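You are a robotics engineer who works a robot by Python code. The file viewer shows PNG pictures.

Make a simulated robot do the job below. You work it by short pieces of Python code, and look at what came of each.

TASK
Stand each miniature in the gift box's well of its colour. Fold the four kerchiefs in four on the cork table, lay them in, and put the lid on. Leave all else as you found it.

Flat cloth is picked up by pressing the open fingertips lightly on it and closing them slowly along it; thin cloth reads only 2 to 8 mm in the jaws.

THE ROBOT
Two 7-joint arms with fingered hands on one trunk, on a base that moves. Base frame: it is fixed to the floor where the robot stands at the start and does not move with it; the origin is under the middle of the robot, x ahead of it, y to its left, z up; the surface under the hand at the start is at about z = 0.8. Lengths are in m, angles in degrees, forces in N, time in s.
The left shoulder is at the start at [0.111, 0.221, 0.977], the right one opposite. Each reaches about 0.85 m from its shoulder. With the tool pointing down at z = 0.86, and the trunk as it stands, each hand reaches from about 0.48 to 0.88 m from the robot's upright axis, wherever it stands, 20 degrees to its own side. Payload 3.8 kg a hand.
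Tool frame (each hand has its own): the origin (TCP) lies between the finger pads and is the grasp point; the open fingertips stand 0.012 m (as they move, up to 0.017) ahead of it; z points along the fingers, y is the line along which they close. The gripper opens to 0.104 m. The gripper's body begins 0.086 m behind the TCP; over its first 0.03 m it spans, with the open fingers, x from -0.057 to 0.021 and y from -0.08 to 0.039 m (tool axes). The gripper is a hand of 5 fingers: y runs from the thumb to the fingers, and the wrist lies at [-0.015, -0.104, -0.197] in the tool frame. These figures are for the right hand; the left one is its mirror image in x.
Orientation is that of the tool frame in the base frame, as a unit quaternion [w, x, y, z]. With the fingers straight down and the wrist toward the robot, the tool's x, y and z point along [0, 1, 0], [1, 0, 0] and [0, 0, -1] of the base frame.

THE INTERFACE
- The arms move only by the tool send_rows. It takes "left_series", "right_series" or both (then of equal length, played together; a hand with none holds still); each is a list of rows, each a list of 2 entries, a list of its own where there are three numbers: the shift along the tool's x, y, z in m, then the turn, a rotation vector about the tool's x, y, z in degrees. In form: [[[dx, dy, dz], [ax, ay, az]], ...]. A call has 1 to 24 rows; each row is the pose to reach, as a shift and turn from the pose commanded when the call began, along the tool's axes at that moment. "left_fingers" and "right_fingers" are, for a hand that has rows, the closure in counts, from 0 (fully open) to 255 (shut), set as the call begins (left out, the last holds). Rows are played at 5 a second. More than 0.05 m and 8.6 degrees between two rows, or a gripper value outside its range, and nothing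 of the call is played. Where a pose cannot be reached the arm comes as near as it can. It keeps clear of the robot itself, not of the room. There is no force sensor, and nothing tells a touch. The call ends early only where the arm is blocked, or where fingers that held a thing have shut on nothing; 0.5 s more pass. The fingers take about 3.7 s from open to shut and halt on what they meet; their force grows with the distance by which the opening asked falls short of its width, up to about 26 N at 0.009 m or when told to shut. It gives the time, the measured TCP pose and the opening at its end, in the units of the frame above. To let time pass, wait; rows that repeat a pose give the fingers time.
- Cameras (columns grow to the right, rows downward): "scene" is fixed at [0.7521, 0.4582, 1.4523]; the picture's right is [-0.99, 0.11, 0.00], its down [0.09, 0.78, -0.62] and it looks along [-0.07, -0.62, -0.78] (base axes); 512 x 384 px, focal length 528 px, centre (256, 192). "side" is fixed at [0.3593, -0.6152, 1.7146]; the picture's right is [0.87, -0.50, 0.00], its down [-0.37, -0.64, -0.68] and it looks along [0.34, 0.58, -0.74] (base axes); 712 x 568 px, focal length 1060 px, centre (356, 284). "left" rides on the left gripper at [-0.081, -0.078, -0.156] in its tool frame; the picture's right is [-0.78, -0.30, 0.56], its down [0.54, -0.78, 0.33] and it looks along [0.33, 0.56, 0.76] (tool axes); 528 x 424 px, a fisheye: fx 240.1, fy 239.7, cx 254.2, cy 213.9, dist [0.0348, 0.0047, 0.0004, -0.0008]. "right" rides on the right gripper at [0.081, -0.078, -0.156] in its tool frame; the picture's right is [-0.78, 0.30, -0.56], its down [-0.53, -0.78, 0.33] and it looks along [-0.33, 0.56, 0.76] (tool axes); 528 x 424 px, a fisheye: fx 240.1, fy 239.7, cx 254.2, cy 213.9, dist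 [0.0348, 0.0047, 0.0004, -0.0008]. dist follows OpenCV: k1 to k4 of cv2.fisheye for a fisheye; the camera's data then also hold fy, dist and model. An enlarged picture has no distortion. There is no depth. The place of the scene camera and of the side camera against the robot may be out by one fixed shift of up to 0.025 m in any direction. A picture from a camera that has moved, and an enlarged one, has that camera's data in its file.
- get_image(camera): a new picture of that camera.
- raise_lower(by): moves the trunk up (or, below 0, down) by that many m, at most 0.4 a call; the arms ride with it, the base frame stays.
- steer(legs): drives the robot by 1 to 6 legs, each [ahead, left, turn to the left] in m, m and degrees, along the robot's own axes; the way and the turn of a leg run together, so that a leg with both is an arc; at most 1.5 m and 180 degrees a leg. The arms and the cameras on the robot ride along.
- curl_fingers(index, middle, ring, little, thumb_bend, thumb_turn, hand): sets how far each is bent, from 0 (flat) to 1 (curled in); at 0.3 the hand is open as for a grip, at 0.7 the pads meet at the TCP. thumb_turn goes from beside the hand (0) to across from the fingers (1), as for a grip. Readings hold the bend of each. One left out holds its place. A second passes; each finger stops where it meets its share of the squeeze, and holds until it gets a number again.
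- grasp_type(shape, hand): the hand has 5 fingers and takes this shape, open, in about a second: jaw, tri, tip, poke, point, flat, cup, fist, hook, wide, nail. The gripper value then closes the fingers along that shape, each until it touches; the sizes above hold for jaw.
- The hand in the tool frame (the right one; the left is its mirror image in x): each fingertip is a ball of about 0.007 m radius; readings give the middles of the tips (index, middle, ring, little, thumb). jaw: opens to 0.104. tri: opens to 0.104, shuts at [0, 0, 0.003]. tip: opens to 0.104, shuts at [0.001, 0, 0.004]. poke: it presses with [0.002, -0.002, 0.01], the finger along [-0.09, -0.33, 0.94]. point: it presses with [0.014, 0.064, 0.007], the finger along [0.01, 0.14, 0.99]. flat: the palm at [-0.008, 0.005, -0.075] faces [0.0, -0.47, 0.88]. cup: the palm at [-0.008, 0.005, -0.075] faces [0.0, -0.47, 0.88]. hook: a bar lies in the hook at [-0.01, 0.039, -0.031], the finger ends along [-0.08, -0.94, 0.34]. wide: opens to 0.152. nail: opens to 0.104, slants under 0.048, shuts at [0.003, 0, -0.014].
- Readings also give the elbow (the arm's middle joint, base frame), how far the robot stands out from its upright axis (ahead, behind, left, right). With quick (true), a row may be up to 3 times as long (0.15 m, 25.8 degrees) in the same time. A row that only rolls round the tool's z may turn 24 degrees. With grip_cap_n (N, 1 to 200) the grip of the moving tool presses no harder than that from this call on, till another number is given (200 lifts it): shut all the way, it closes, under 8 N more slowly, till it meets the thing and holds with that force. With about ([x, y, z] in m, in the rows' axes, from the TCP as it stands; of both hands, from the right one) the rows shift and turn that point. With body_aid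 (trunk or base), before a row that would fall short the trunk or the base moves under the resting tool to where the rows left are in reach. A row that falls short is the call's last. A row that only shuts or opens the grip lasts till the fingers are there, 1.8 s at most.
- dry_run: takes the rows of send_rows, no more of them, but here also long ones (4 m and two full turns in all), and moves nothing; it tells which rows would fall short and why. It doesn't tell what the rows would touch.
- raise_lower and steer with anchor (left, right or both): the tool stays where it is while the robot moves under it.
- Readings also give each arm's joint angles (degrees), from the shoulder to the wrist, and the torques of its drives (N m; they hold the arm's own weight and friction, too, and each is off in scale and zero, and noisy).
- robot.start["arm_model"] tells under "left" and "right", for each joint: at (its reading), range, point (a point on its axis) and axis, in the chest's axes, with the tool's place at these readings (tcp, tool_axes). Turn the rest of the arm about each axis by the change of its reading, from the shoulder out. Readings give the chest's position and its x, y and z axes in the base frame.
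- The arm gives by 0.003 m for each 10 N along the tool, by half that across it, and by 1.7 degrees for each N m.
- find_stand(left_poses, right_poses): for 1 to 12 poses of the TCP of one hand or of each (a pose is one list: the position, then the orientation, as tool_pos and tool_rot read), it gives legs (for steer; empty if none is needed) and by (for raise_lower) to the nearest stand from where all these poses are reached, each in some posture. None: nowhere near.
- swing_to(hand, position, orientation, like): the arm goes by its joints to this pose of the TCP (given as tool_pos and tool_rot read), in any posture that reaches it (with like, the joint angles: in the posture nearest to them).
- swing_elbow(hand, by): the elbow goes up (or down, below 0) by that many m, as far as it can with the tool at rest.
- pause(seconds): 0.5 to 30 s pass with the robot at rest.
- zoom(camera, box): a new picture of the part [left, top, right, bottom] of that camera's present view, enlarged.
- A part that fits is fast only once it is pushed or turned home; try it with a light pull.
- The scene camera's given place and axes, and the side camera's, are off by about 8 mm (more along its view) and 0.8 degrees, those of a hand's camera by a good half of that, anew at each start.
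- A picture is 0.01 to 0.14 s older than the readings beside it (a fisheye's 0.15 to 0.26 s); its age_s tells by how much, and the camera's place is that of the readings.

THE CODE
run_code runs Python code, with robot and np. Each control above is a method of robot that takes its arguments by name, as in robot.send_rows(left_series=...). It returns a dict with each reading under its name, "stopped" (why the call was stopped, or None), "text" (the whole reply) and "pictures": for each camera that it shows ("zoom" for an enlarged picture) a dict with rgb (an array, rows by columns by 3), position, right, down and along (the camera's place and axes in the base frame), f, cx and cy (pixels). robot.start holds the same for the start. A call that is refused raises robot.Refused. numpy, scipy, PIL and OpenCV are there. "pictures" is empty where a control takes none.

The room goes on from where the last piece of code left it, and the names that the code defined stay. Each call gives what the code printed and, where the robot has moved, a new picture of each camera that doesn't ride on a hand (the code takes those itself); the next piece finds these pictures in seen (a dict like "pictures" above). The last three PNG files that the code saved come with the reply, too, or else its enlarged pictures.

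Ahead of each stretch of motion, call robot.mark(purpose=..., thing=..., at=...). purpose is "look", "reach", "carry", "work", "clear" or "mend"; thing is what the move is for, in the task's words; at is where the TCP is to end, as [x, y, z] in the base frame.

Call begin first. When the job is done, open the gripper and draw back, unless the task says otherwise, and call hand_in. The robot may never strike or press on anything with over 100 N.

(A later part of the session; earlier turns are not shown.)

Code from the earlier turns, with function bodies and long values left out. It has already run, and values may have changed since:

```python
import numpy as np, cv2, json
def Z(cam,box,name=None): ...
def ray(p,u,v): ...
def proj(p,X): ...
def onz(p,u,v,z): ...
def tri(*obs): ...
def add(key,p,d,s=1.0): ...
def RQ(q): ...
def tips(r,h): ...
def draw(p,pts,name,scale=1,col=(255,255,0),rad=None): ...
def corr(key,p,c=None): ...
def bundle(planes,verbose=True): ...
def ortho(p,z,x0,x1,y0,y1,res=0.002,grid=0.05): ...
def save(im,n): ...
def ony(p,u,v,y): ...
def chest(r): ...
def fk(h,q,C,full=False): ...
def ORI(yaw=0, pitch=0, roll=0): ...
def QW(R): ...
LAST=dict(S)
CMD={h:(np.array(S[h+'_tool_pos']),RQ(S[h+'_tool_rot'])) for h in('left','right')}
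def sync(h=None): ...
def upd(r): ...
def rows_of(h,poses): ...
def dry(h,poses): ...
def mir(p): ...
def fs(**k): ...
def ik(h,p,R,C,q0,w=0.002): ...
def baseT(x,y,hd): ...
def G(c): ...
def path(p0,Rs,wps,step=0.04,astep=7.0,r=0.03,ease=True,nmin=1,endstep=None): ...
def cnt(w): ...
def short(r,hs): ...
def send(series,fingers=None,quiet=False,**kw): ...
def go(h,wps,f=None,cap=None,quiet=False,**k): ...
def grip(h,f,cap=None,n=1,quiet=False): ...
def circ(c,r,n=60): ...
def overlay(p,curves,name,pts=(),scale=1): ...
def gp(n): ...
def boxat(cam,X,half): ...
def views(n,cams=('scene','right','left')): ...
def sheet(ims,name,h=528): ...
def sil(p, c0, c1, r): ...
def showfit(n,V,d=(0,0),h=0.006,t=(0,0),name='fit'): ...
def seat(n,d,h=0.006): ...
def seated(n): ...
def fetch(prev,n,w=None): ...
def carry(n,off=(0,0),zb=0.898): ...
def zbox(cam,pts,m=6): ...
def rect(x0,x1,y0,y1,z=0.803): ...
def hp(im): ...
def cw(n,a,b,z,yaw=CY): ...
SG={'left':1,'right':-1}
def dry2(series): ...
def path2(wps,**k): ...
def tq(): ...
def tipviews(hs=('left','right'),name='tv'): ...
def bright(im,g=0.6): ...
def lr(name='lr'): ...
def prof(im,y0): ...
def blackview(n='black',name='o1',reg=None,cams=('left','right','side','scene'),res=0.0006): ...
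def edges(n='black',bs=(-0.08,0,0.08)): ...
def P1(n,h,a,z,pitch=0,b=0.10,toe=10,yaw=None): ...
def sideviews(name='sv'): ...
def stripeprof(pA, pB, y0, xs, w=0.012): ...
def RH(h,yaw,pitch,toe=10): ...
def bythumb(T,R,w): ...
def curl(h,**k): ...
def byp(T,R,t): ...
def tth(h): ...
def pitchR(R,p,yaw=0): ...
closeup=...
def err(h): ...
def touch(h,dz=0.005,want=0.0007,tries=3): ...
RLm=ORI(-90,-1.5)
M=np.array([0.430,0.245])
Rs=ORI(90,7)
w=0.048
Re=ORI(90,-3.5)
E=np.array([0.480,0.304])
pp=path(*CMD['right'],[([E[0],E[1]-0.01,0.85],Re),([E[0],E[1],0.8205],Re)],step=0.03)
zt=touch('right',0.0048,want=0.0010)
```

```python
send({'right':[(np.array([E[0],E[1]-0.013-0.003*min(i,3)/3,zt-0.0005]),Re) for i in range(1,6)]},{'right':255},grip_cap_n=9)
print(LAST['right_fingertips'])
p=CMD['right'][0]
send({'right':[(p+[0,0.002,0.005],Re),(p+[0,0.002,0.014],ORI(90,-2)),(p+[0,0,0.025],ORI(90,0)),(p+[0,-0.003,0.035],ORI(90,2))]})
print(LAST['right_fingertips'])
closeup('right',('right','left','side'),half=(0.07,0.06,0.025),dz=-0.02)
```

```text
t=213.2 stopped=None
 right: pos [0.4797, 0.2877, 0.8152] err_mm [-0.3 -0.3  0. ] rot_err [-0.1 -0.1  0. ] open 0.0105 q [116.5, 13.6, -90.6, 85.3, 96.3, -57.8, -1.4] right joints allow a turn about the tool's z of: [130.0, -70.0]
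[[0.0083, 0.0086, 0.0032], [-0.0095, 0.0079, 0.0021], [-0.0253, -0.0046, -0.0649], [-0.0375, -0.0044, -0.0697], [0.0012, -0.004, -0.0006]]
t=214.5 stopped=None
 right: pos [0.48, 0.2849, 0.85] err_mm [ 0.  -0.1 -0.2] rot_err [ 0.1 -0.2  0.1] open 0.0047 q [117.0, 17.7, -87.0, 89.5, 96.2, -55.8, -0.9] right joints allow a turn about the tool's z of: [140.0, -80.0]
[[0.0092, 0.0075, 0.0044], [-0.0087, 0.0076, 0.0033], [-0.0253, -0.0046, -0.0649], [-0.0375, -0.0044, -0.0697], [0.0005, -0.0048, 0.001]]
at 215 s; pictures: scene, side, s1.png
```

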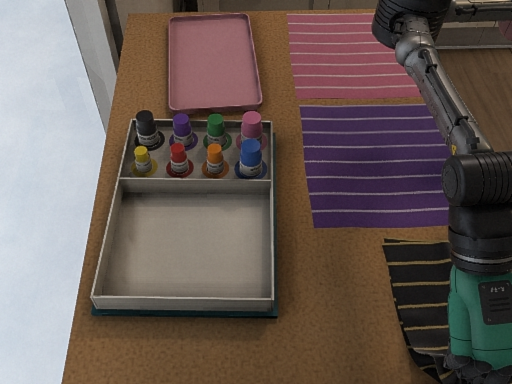

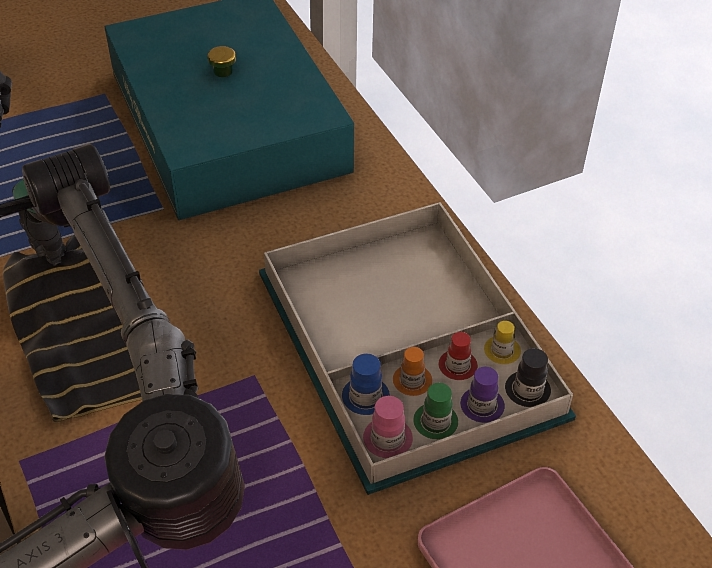

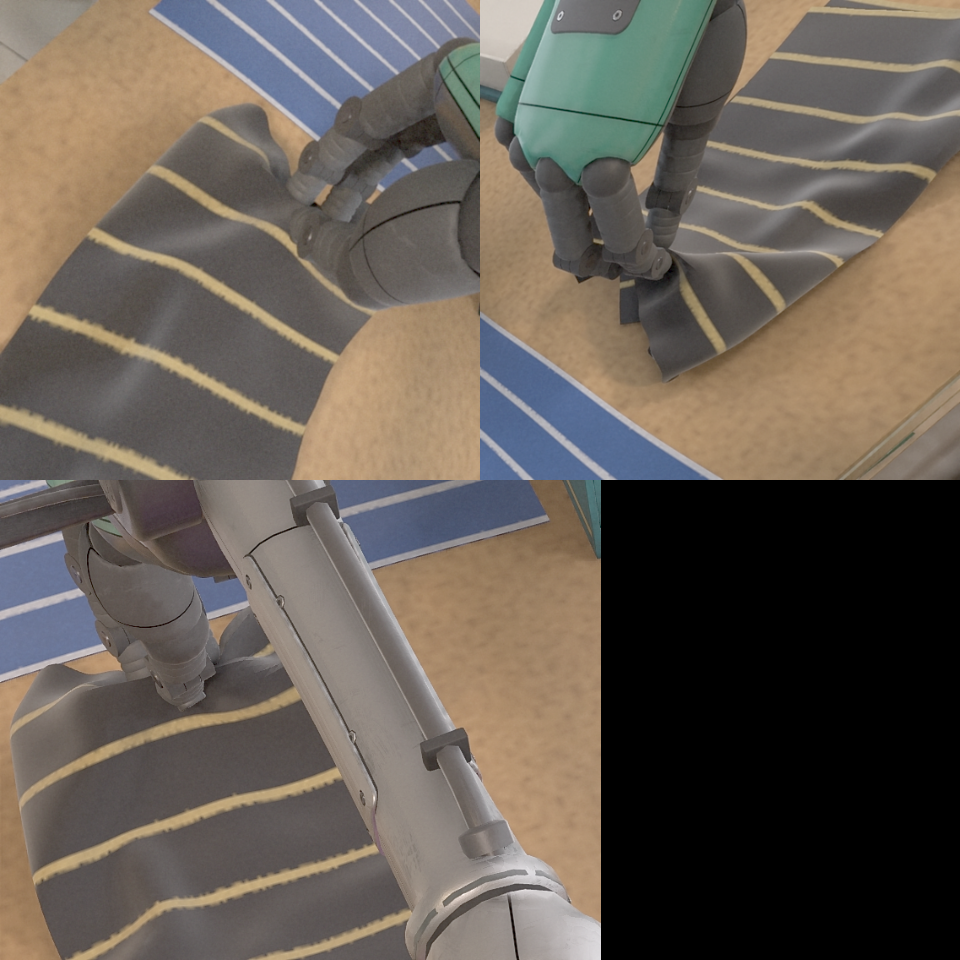

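```python
robot.mark(purpose='work',thing='black kerchief',at=[0.466,0.112,0.827])
pp=[]
for th in (36,48,61,75,89,103,117,131,145,157,166,171):
    t=np.radians(th);u=(th-25)/(171-25)
    pp.append((np.array([0.480-0.014*u,0.210+0.099*np.cos(t)-0.012*max(0,1-u*3),0.813+0.090*np.sin(t)]),ORI(90-8*u,min(35,2+45*u))))
print(dry('right',pp)[:100])
send({'right':pp});print(LAST['right_fingertips'])
closeup('right',('right','left','scene','side'),half=(0.08,0.11,0.015),dz=-0.01)
```

```text
every row is in reach
right fingertips at the last pose, as now bent (base frame): [[0.458, 0.122, 0
t=217.4 stopped=None
 right: pos [0.4657, 0.1117, 0.8266] err_mm [-0.3 -0.5 -0.5] rot_err [-0.2  0.1 -0. ] open 0.0047 q [94.4, 71.9, -83.1, 133.3, 93.4, -15.8, -13.5] right joints allow a turn about the tool's z of: [0.0, 0.0]
[[0.0092, 0.0075, 0.0044], [-0.0087, 0.0076, 0.0033], [-0.0253, -0.0046, -0.0649], [-0.0375, -0.0044, -0.0697], [0.001, -0.0035, 0.0007]]
at 217 s; pictures: scene, side, s1.png
```

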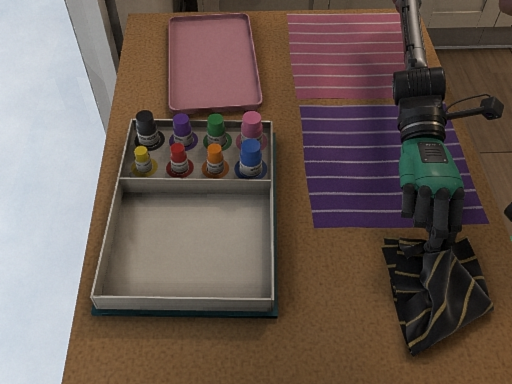

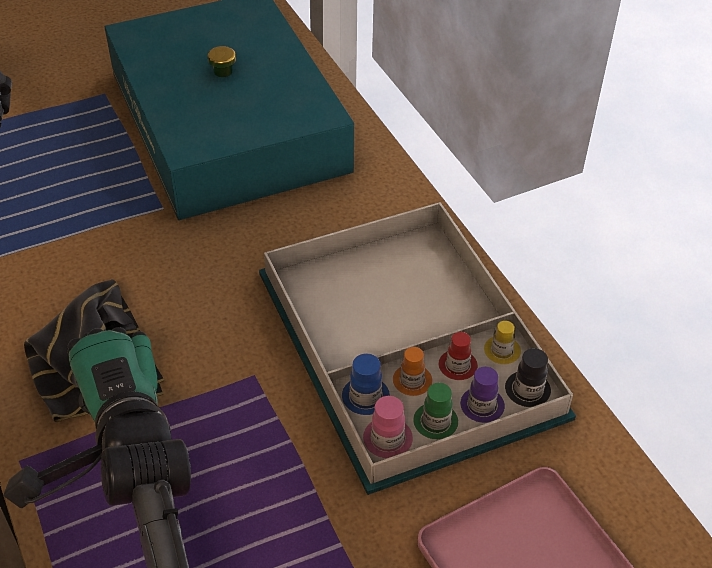

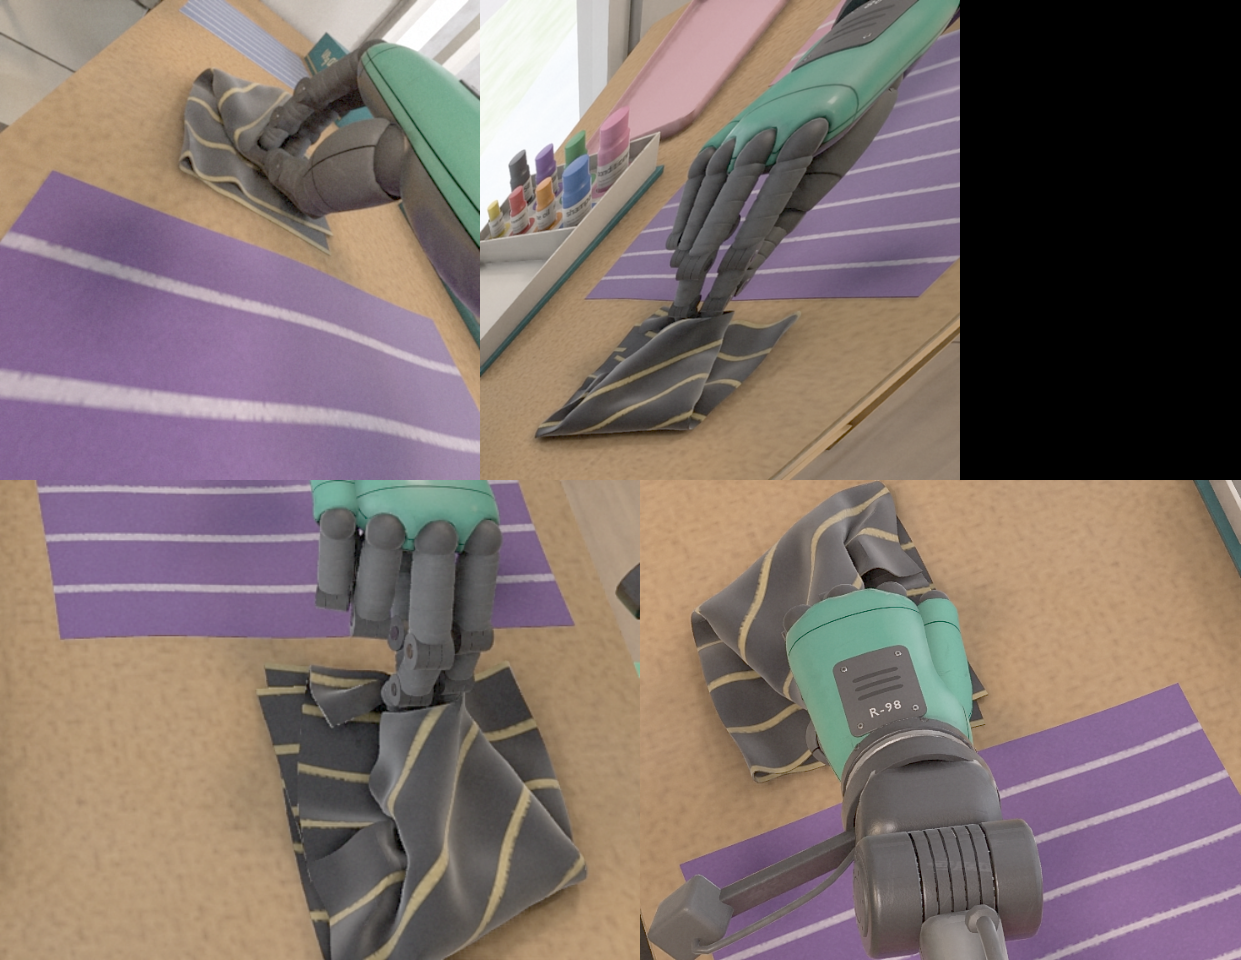

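```python
robot.mark(purpose='mend',thing='black kerchief',at=[0.478,0.315,0.83])
pp=[]
for th in (160,147,133,118,103,88,73,59,46,34,23,14):
    t=np.radians(th);u=(th-14)/(171-14)
    pp.append((np.array([0.478-0.012*u,0.210+0.105*np.cos(t),0.813+0.108*np.sin(t)]),ORI(90-8*u,min(35,-2+45*u))))
send({'right':pp});print(LAST['right_fingertips'])
blackview(reg=(0.38,0.60,0.04,0.37),res=0.0005)
```

```text
t=220.4 stopped=None
 right: pos [0.4777, 0.3111, 0.838] err_mm [-0.3 -0.8 -1.1] rot_err [-0.1 -0.1  0.2] open 0.0047 q [117.9, 9.7, -89.0, 80.7, 97.8, -58.3, -2.1] right joints allow a turn about the tool's z of: [120.0, -60.0]
[[0.0092, 0.0075, 0.0044], [-0.0087, 0.0076, 0.0033], [-0.0253, -0.0046, -0.0649], [-0.0375, -0.0044, -0.0697], [0.001, -0.0035, 0.0007]]
at 221 s; pictures: scene, side, o1.png
```

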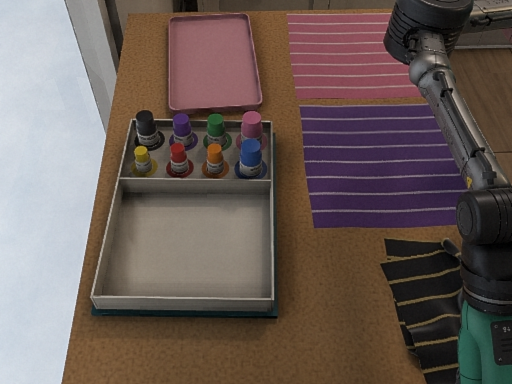

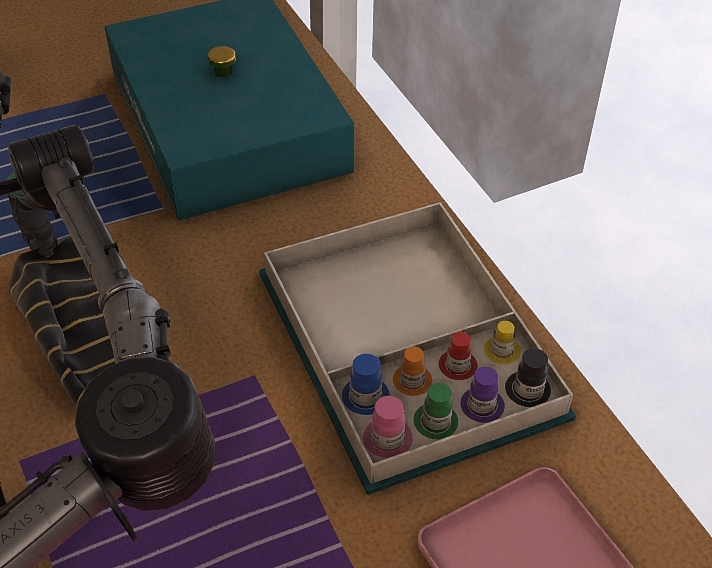

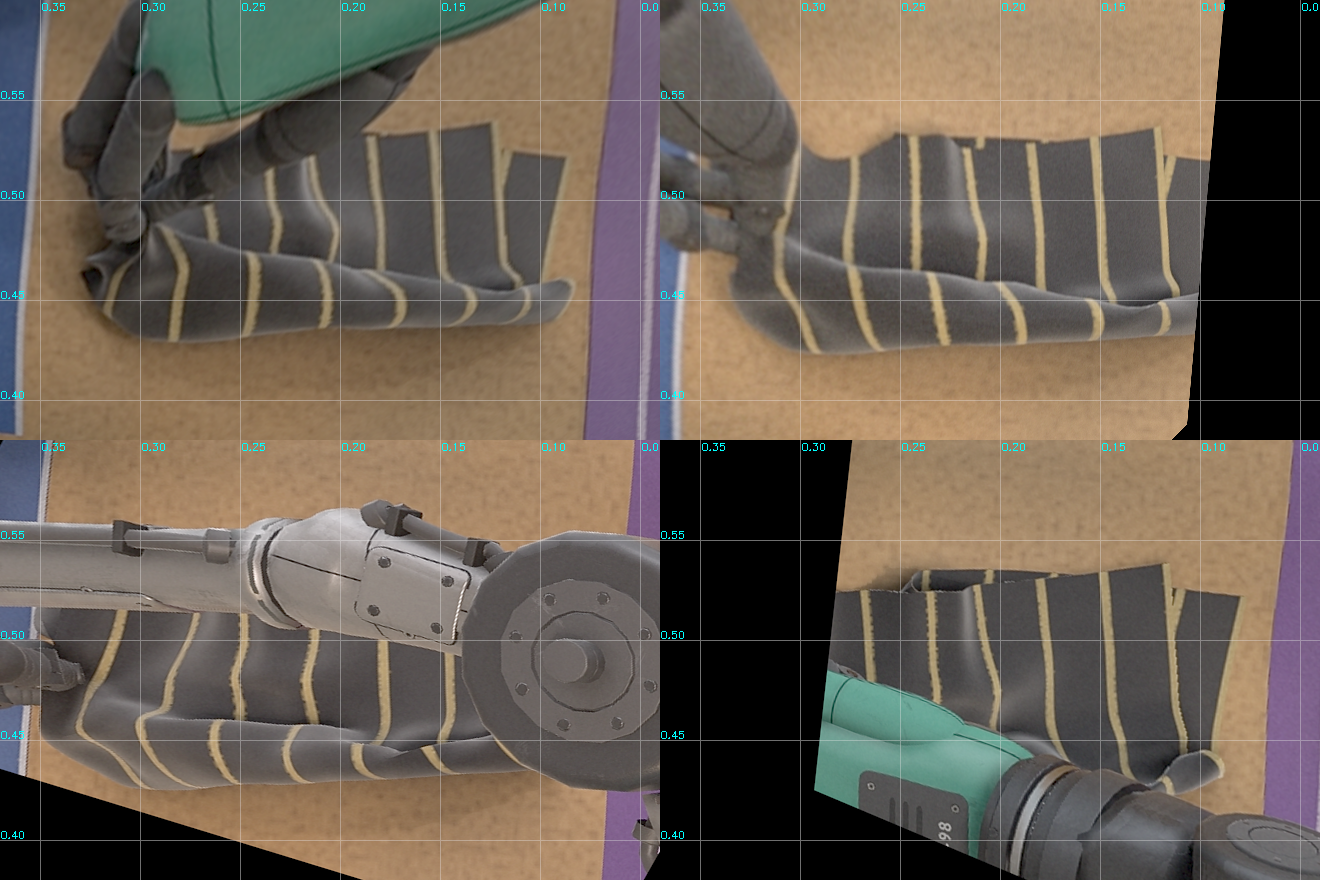

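```python
closeup('right',('left','right'),half=(0.06,0.04,0.02),dz=-0.015)
c=np.array(LAST['right_tool_pos'])
save(bright(zbox('left',[c+[0.03,0.03,0.01],c+[-0.06,-0.02,-0.035],c+[0.06,0.02,-0.035]],1)['rgb'],0.45),'s2')
```

```text
at 221 s; pictures: s1.png, s2.png
```

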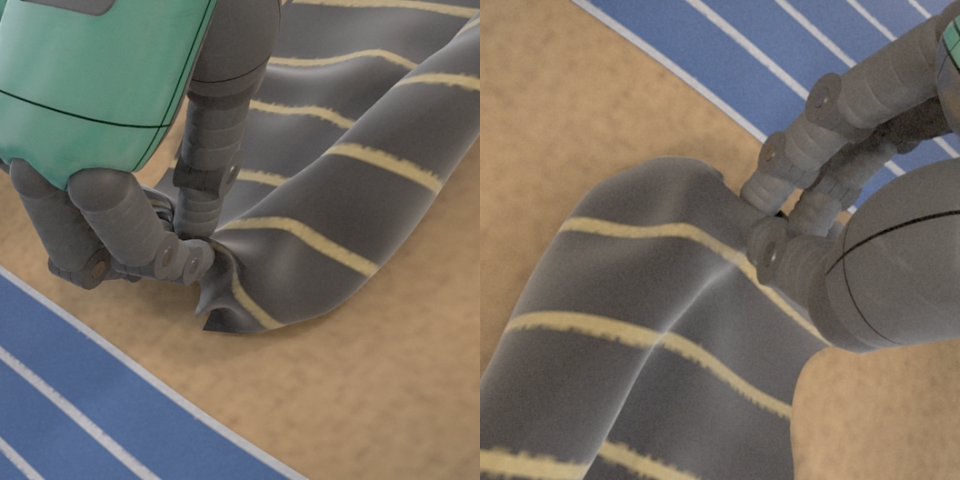

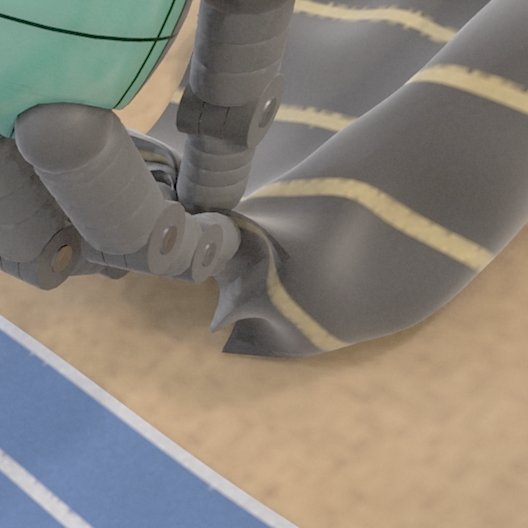

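```python
robot.mark(purpose='mend',thing='black kerchief',at=[0.45,0.10,0.86])
p,R=CMD['right']
send({'right':[(p+[0,0,-0.006],R),(p+[0,0,-0.012],R)]},quiet=True)
p,R=CMD['right']
send({'right':[(p+[0,0.001*i,0],R) for i in range(1,5)]+[(p+[0,0.005,0.01],R),(p+[0,0.002,0.028],R)]},{'right':cnt(0.045)},grip_cap_n=20,quiet=True)
sr=path(*CMD['right'],[([0.47,0.22,0.875],ORI(60)),([0.45,0.10,0.865],ORI(10))],astep=7.5,step=0.03)
sl=path(*CMD['left'],[([0.45,0.42,0.91],ORI(-15)),([0.455,0.325,0.865],ORI(-10))],nmin=len(sr),step=0.03)
ser={'left':sl,'right':sr};print(dry2(ser)[:100])
send(ser,{'left':cnt(0.045)})
blackview(reg=(0.38,0.60,0.04,0.37),res=0.0005);lr()
```

```text
every row is in reach
left fingertips at the last pose, as now bent (base frame): [[0.489, 0.31, 0.8
t=227.1 stopped=None
 left: pos [0.4545, 0.3252, 0.8638] err_mm [-0.5  0.2 -1.2] rot_err [0.  0.2 0.2] open 0.0449 q [95.4, 66.9, -58.0, 124.1, 77.4, -75.7, 28.7]
 right: pos [0.4502, 0.0992, 0.8641] err_mm [ 0.2 -0.8 -0.9] rot_err [ 0.2 -0.3  0.1] open 0.0449 q [139.5, 35.5, -98.6, 130.9, 76.4, -88.6, 102.2] left joints allow a turn about the tool's z of: [190.0, -160.0] right joints allow a turn about the tool's z of: [120.0, -250.0]
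at 227 s; pictures: scene, side, o1.png, lr.png
```

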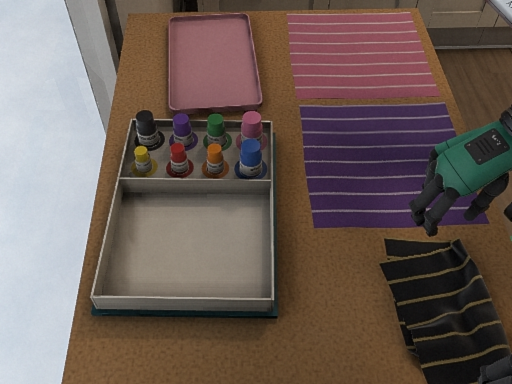

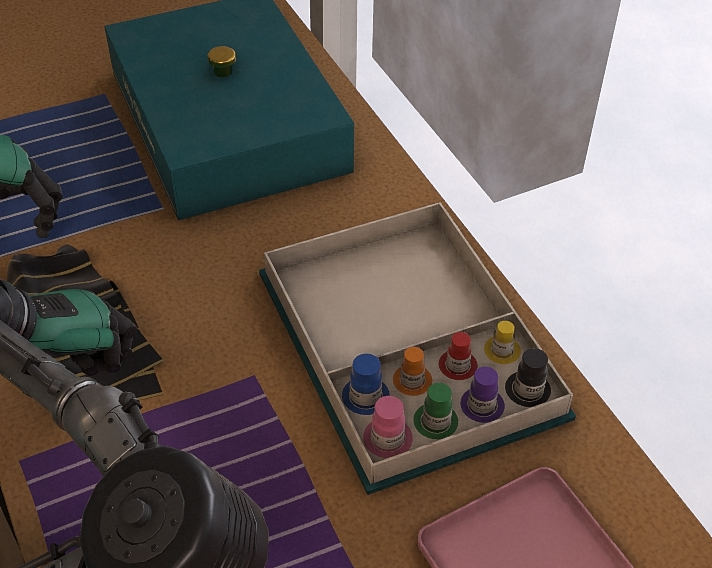

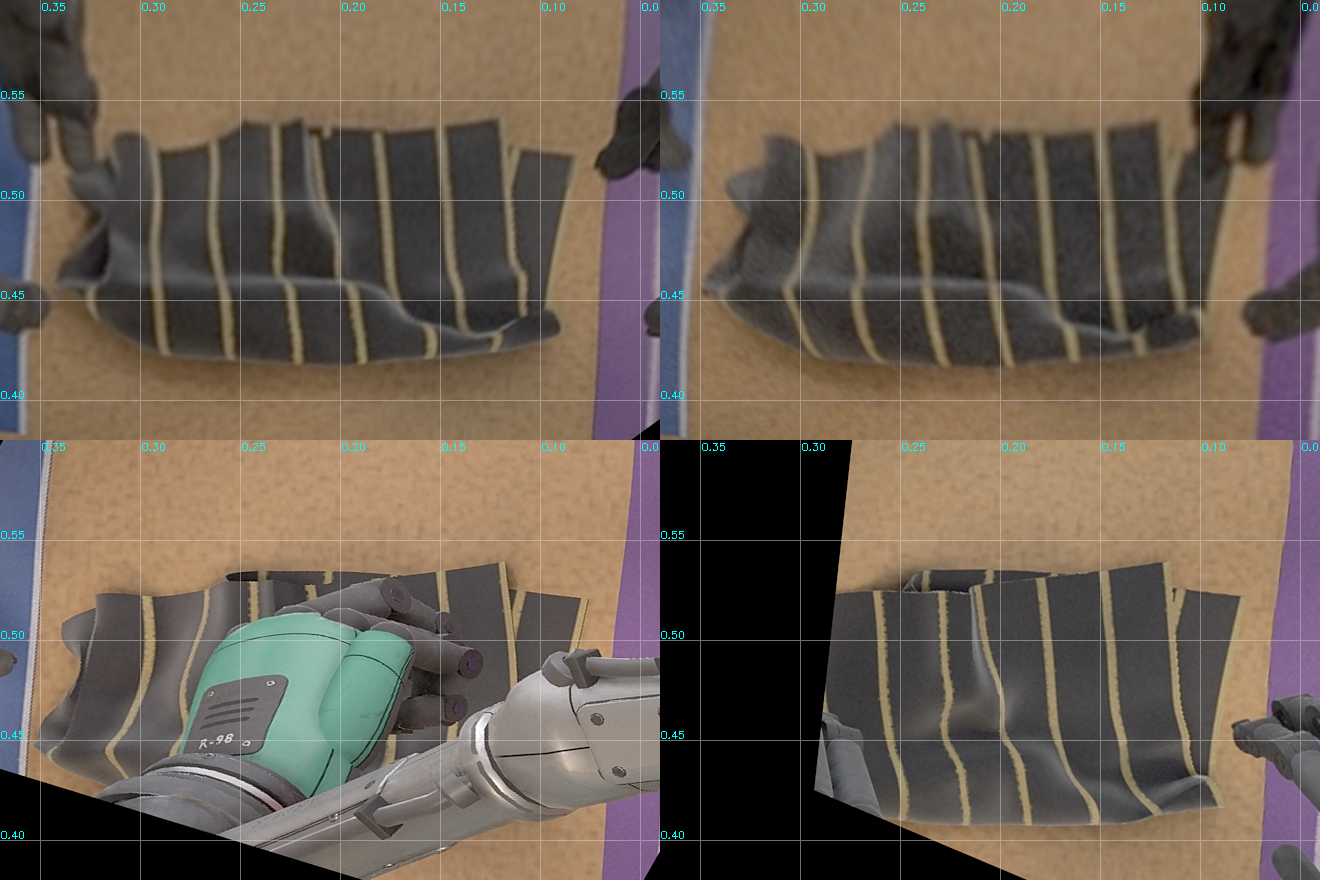

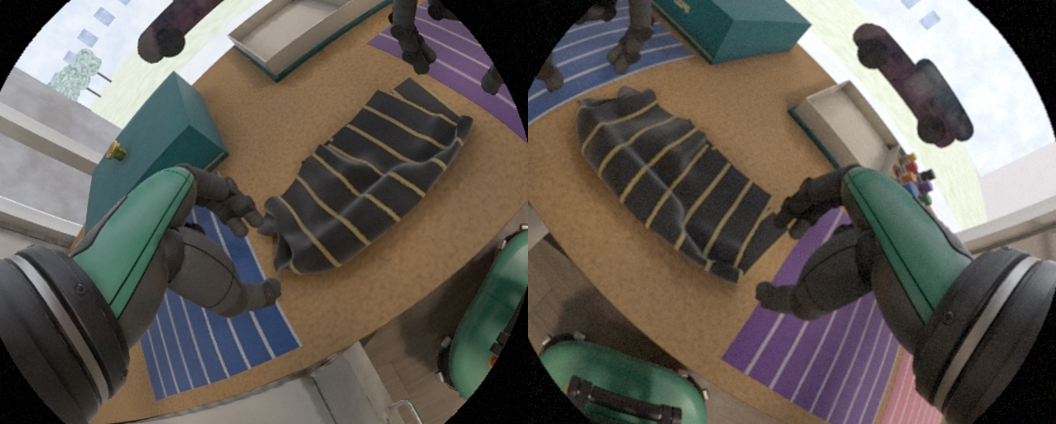

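```python
def region(pts,cams,name='s1',g=0.5):
    ims=[]
    for cam in cams:
        try: ims.append(bright(zbox(cam,pts,1)['rgb'],g))
        except Exception as ex: print(cam,str(ex)[:60])
    ims=[cv2.resize(i,(int(i.shape[1]*500/i.shape[0]),500)) for i in ims]
    rows=[np.hstack(ims[i:i+2]) for i in range(0,len(ims),2)];Wm=max(r.shape[1] for r in rows)
    save(np.vstack([np.pad(r,((0,0),(0,Wm-r.shape[1]),(0,0))) for r in rows]),name)
region(rect(0.41,0.54,0.235,0.345,0.815),('left','right','side','scene'),'s1')
region(rect(0.40,0.47,0.085,0.16,0.812),('left','right','scene'),'s2')
```

```text
at 227 s; pictures: s1.png, s2.png
```

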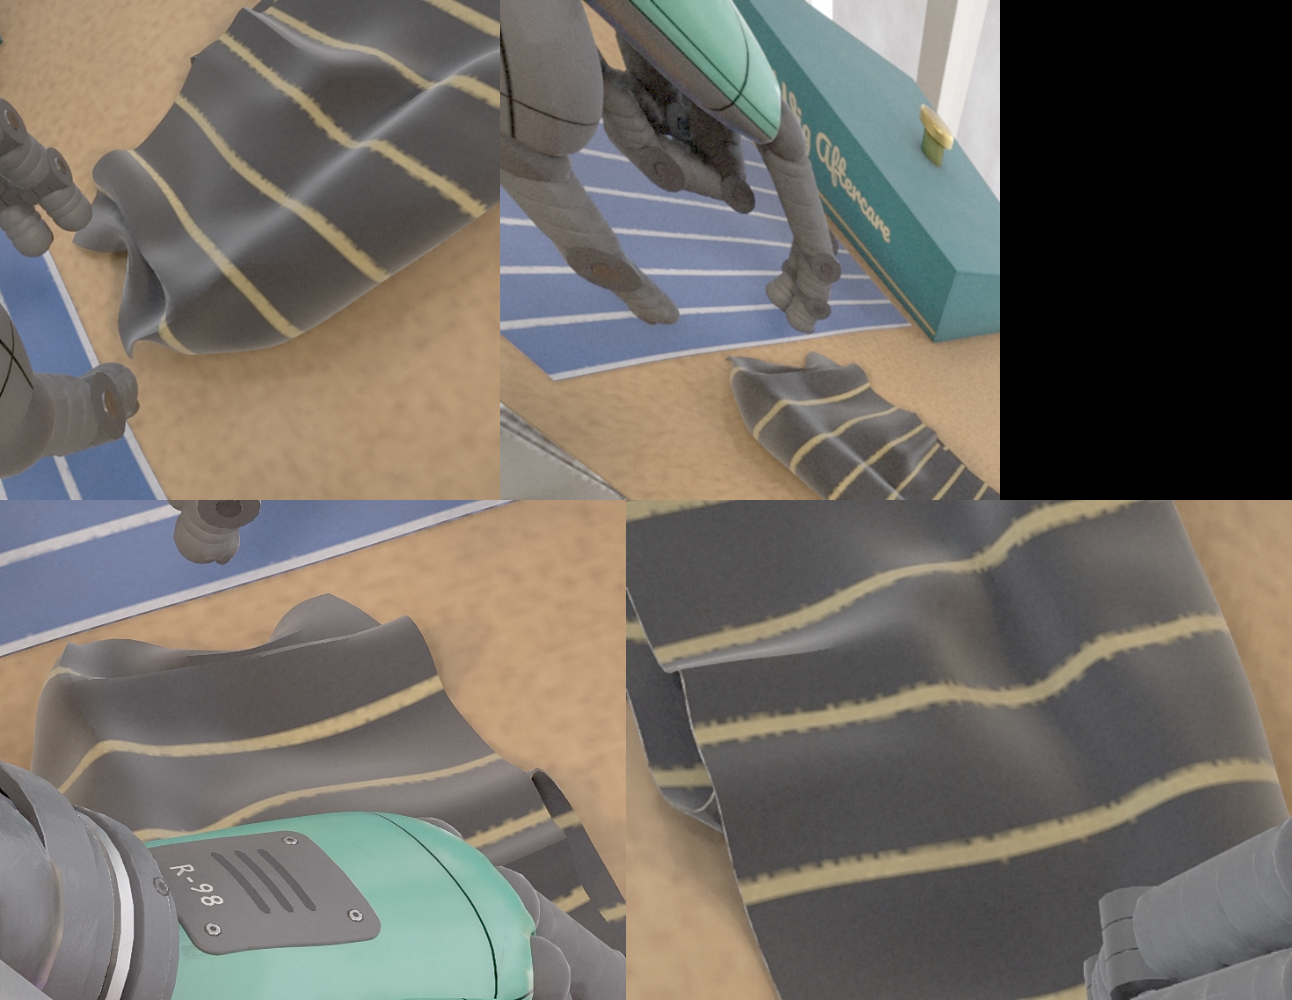

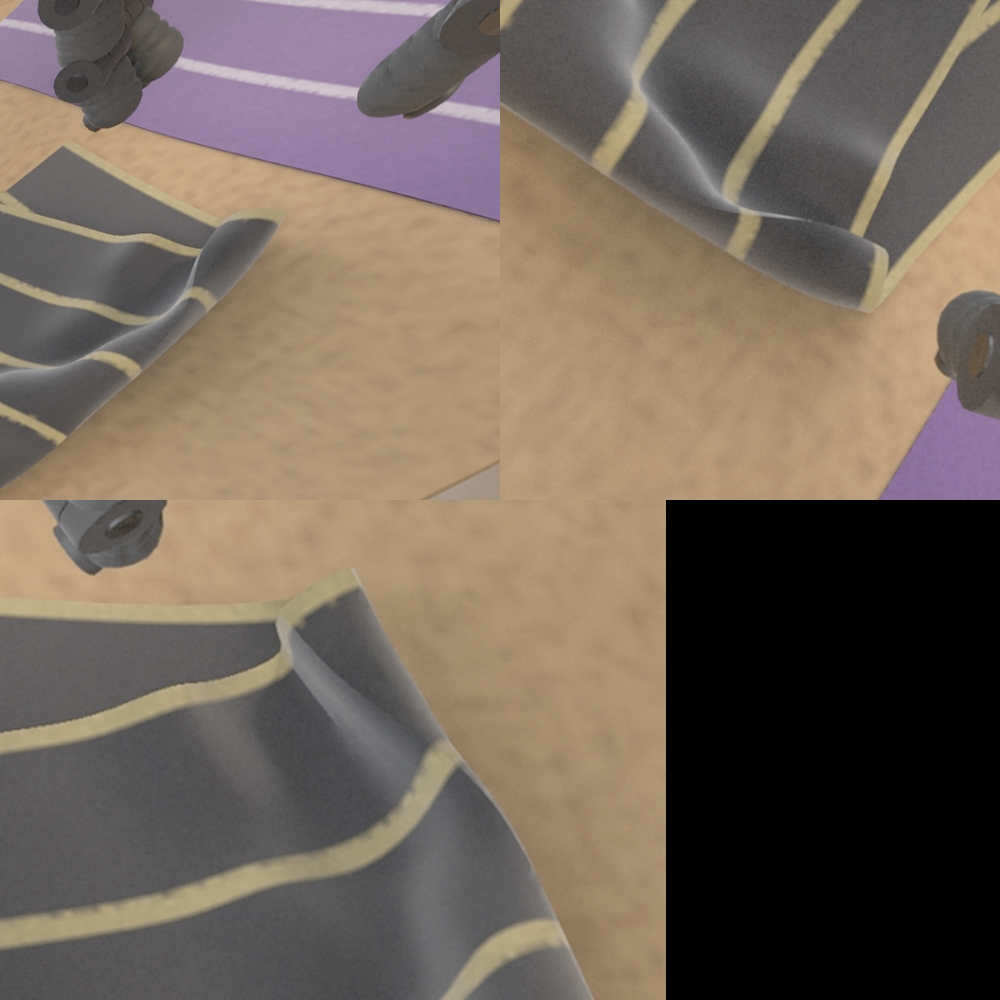

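```python
k=528/500
pl=zbox('left',rect(0.41,0.54,0.235,0.345,0.815),1);pr=zbox('right',rect(0.41,0.54,0.235,0.345,0.815),1)
print('tip',tri((pl,130*k,357*k),(pr,228*k,358*k)))
print('stripe1 at crease',tri((pl,186*k,352*k),(pr,234*k,372*k)))
print('stripe2 at crease',tri((pl,294*k,335*k),(pr,257*k,437*k)))
pl=zbox('left',rect(0.40,0.47,0.085,0.16,0.812),1);pr=zbox('right',rect(0.40,0.47,0.085,0.16,0.812),1);pc=zbox('scene',rect(0.40,0.47,0.085,0.16,0.812),1)
print('right tip',tri((pl,285*k,213*k),(pr,374*k,308*k),(pc,355*384/500,68*384/500)))
print('right top',tri((pl,232*k,216*k),(pr,380*k,250*k),(pc,283*384/500,112*384/500)))
print('stripe',tri((pl,195*k,293*k),(pr,240*k,207*k),(pc,440*384/500,245*384/500)))
```

```text
tip (array([0.4486, 0.3377, 0.8165]), [0.0002598849399128971, 0.0002598849399130284])
stripe1 at crease (array([0.4343, 0.3143, 0.8323]), [0.002792203170662962, 0.0027922031706628615])
stripe2 at crease (array([0.4215, 0.2872, 0.8098]), [0.00011527418087313772, 0.00011527418087327475])
right tip (array([0.427 , 0.1008, 0.8241]), [0.001399907753462999, 0.0006486001489825802, 0.0009478679122959357])
right top (array([0.4386, 0.1054, 0.8217]), [0.00031569574741384333, 0.0005753387502740692, 0.0005668209176801326])
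stripe (array([0.4253, 0.1348, 0.8261]), [0.0008101176507057622, 0.001932226743841296, 0.002647331978078163])
at 227 s; pictures: 708_zoom.png, 710_zoom.png, 712_zoom.png
```

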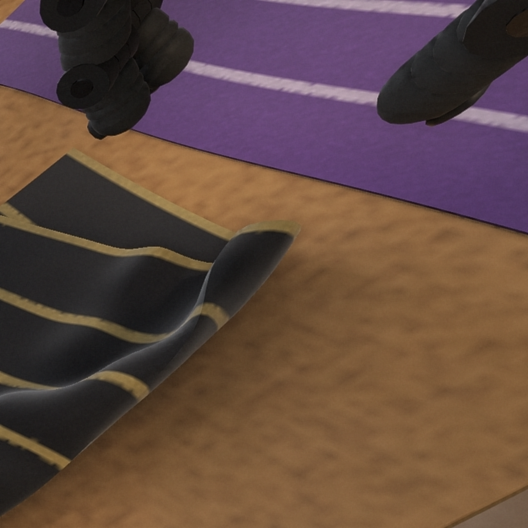

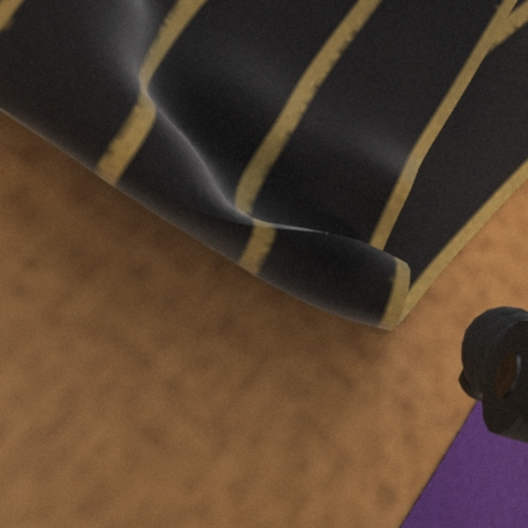

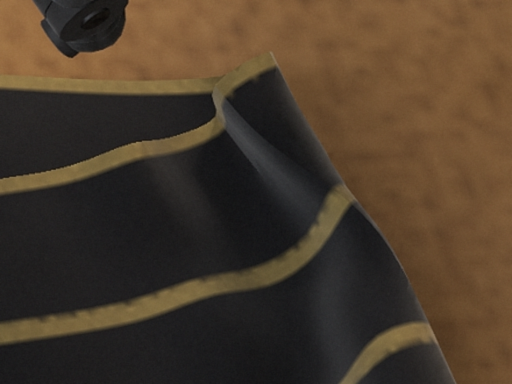

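```python
TL_=(np.array([0.441,0.319,0.8172]),ORI(-26,0));TR_=(np.array([0.431,0.117,0.8158]),ORI(6,0))
robot.mark(purpose='mend',thing='black kerchief',at=[float(a) for a in TR_[0]])
ser=path2({'left':[(TL_[0]+[0,0,0.03],TL_[1]),TL_],'right':[(TR_[0]+[0,0,0.03],TR_[1]),TR_]},step=0.014,r=0.012)
print(dry2(ser)[:100])
send(ser,{'left':cnt(0.032),'right':cnt(0.034)},grip_cap_n=20)
sideviews('s1')
send({h:[CMD[h]]*6 for h in SG},{h:255 for h in SG},grip_cap_n=7)
for h in SG: print(LAST[h+'_fingertips'])
sideviews('s2')
```

```text
every row is in reach
left fingertips at the last pose, as now bent (base frame): [[0.462, 0.298, 0.
t=228.7 stopped=None
 left: pos [0.4405, 0.3191, 0.8165] err_mm [-0.5  0.1 -0.7] rot_err [-0.1  0.1  0. ] open 0.0324 q [87.8, 71.1, -58.4, 124.6, 84.1, -65.5, 8.8]
 right: pos [0.4308, 0.1162, 0.8152] err_mm [-0.2 -0.8 -0.6] rot_err [ 0.2 -0.1  0.1] open 0.0331 q [136.1, 27.6, -103.0, 130.9, 72.0, -89.4, 114.5] left joints allow a turn about the tool's z of: [180.0, -170.0] right joints allow a turn about the tool's z of: [100.0, -260.0]
t=232.2 stopped=None
 left: pos [0.4406, 0.3188, 0.817] err_mm [-0.4 -0.2 -0.2] rot_err [0.1 0.1 0. ] open 0.0 q [87.8, 71.1, -58.4, 124.5, 84.1, -65.6, 8.8]
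 right: pos [0.4309, 0.1168, 0.8163] err_mm [-0.1 -0.2  0.5] rot_err [ 0.2 -0.2  0.2] open 0.0 q [136.2, 27.6, -102.9, 130.9, 72.1, -89.5, 114.5] left joints allow a turn about the tool's z of: [180.0, -170.0] right joints allow a turn about the tool's z of: [100.0, -260.0]
[[-0.0096, -0.0006, 0.0034], [0.0089, 0.0053, 0.0055], [0.0255, -0.0047, -0.0663], [0.0365, -0.0056, -0.0699], [0.0016, -0.01, 0.0035]]
[[0.0103, 0.0028, 0.0041], [-0.008, 0.0025, 0.0046], [-0.0254, -0.0055, -0.0658], [-0.0366, -0.0068, -0.0697], [0.0003, -0.0098, 0.0039]]
at 232 s; pictures: scene, side, s1.png, s2.png
```

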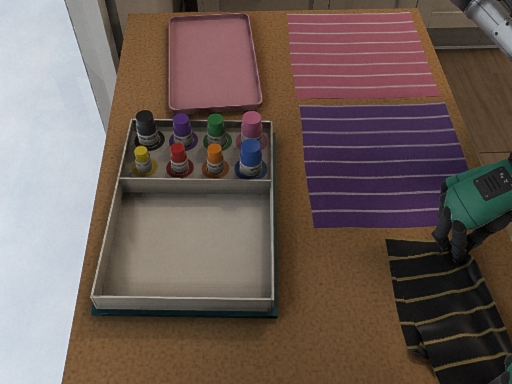

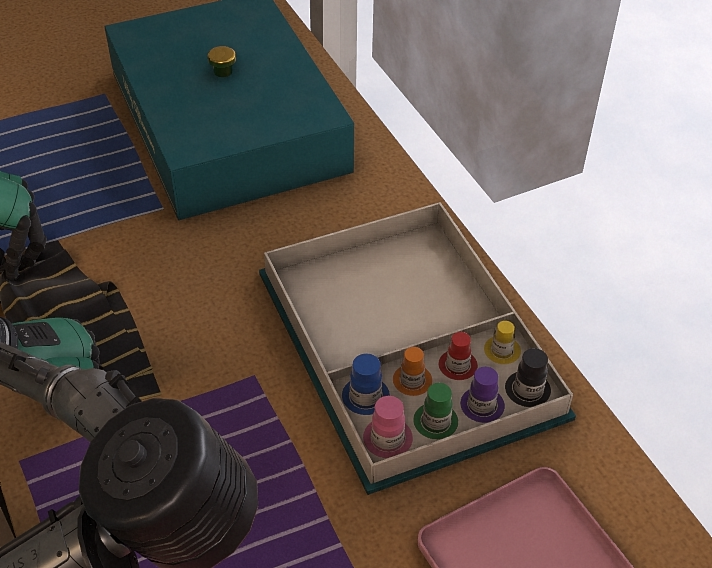

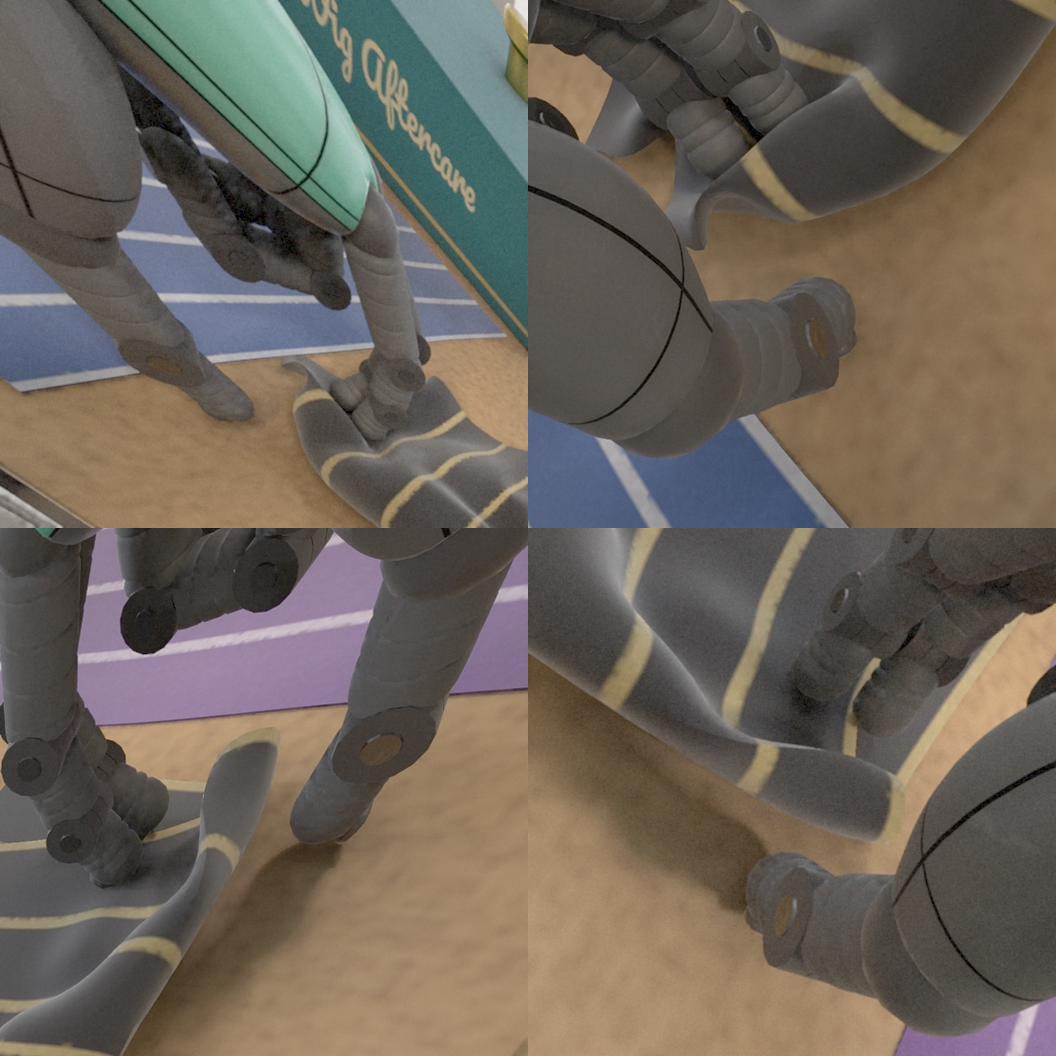

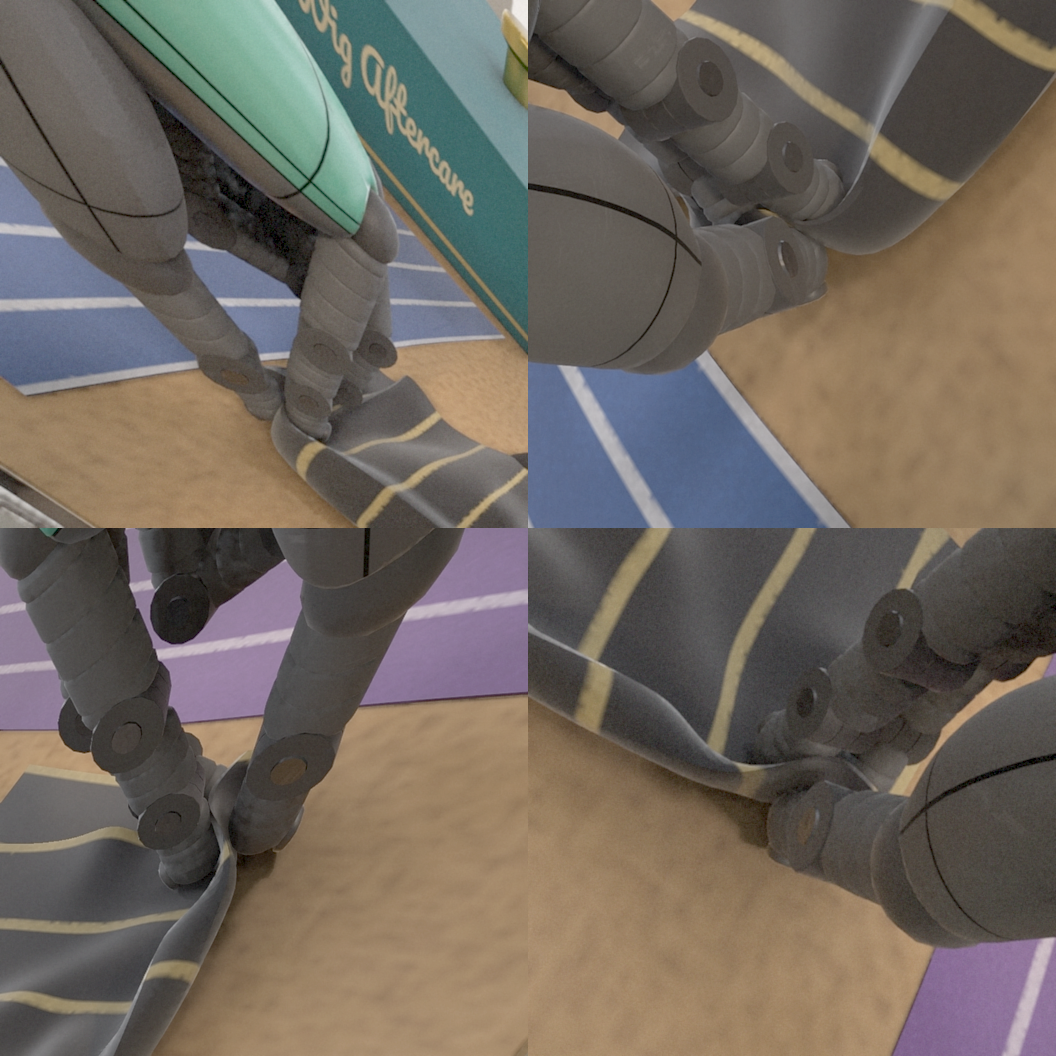

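```python
robot.mark(purpose='mend',thing='black kerchief',at=[0.60,0.10,0.945])
ser=path2({'left':[([0.455,0.318,0.89],ORI(-20)),([0.52,0.316,0.945],ORI(-14)),([0.60,0.315,0.945],ORI(-12))],
           'right':[([0.45,0.108,0.89],ORI(7)),([0.52,0.101,0.945],ORI(8)),([0.60,0.100,0.945],ORI(8))]},step=0.022,r=0.04)
print(dry2(ser)[:100])
send(ser)
lr()
region([[0.57,0.08,0.81],[0.63,0.34,0.95],[0.57,0.34,0.81],[0.63,0.08,0.95]],('left','right','scene','side'))
```

```text
every row is in reach
left fingertips at the last pose, as now bent (base frame): [[0.597, 0.307, 0.
t=235.3 stopped=None
 left: pos [0.6005, 0.3147, 0.9437] err_mm [ 0.5 -0.3 -1.3] rot_err [ 0.2  0.1 -0.1] open 0.0 q [109.6, 36.6, -60.4, 84.0, 75.5, -83.0, 14.7]
 right: pos [0.6001, 0.1005, 0.9447] err_mm [ 0.1  0.5 -0.3] rot_err [ 0.1 -0.1 -0.1] open 0.0 q [140.2, 34.8, -97.4, 100.5, 79.6, -84.8, 74.6] left joints allow a turn about the tool's z of: [70.0, -120.0] right joints allow a turn about the tool's z of: [100.0, -150.0]
at 236 s; pictures: scene, side, lr.png, s1.png
```

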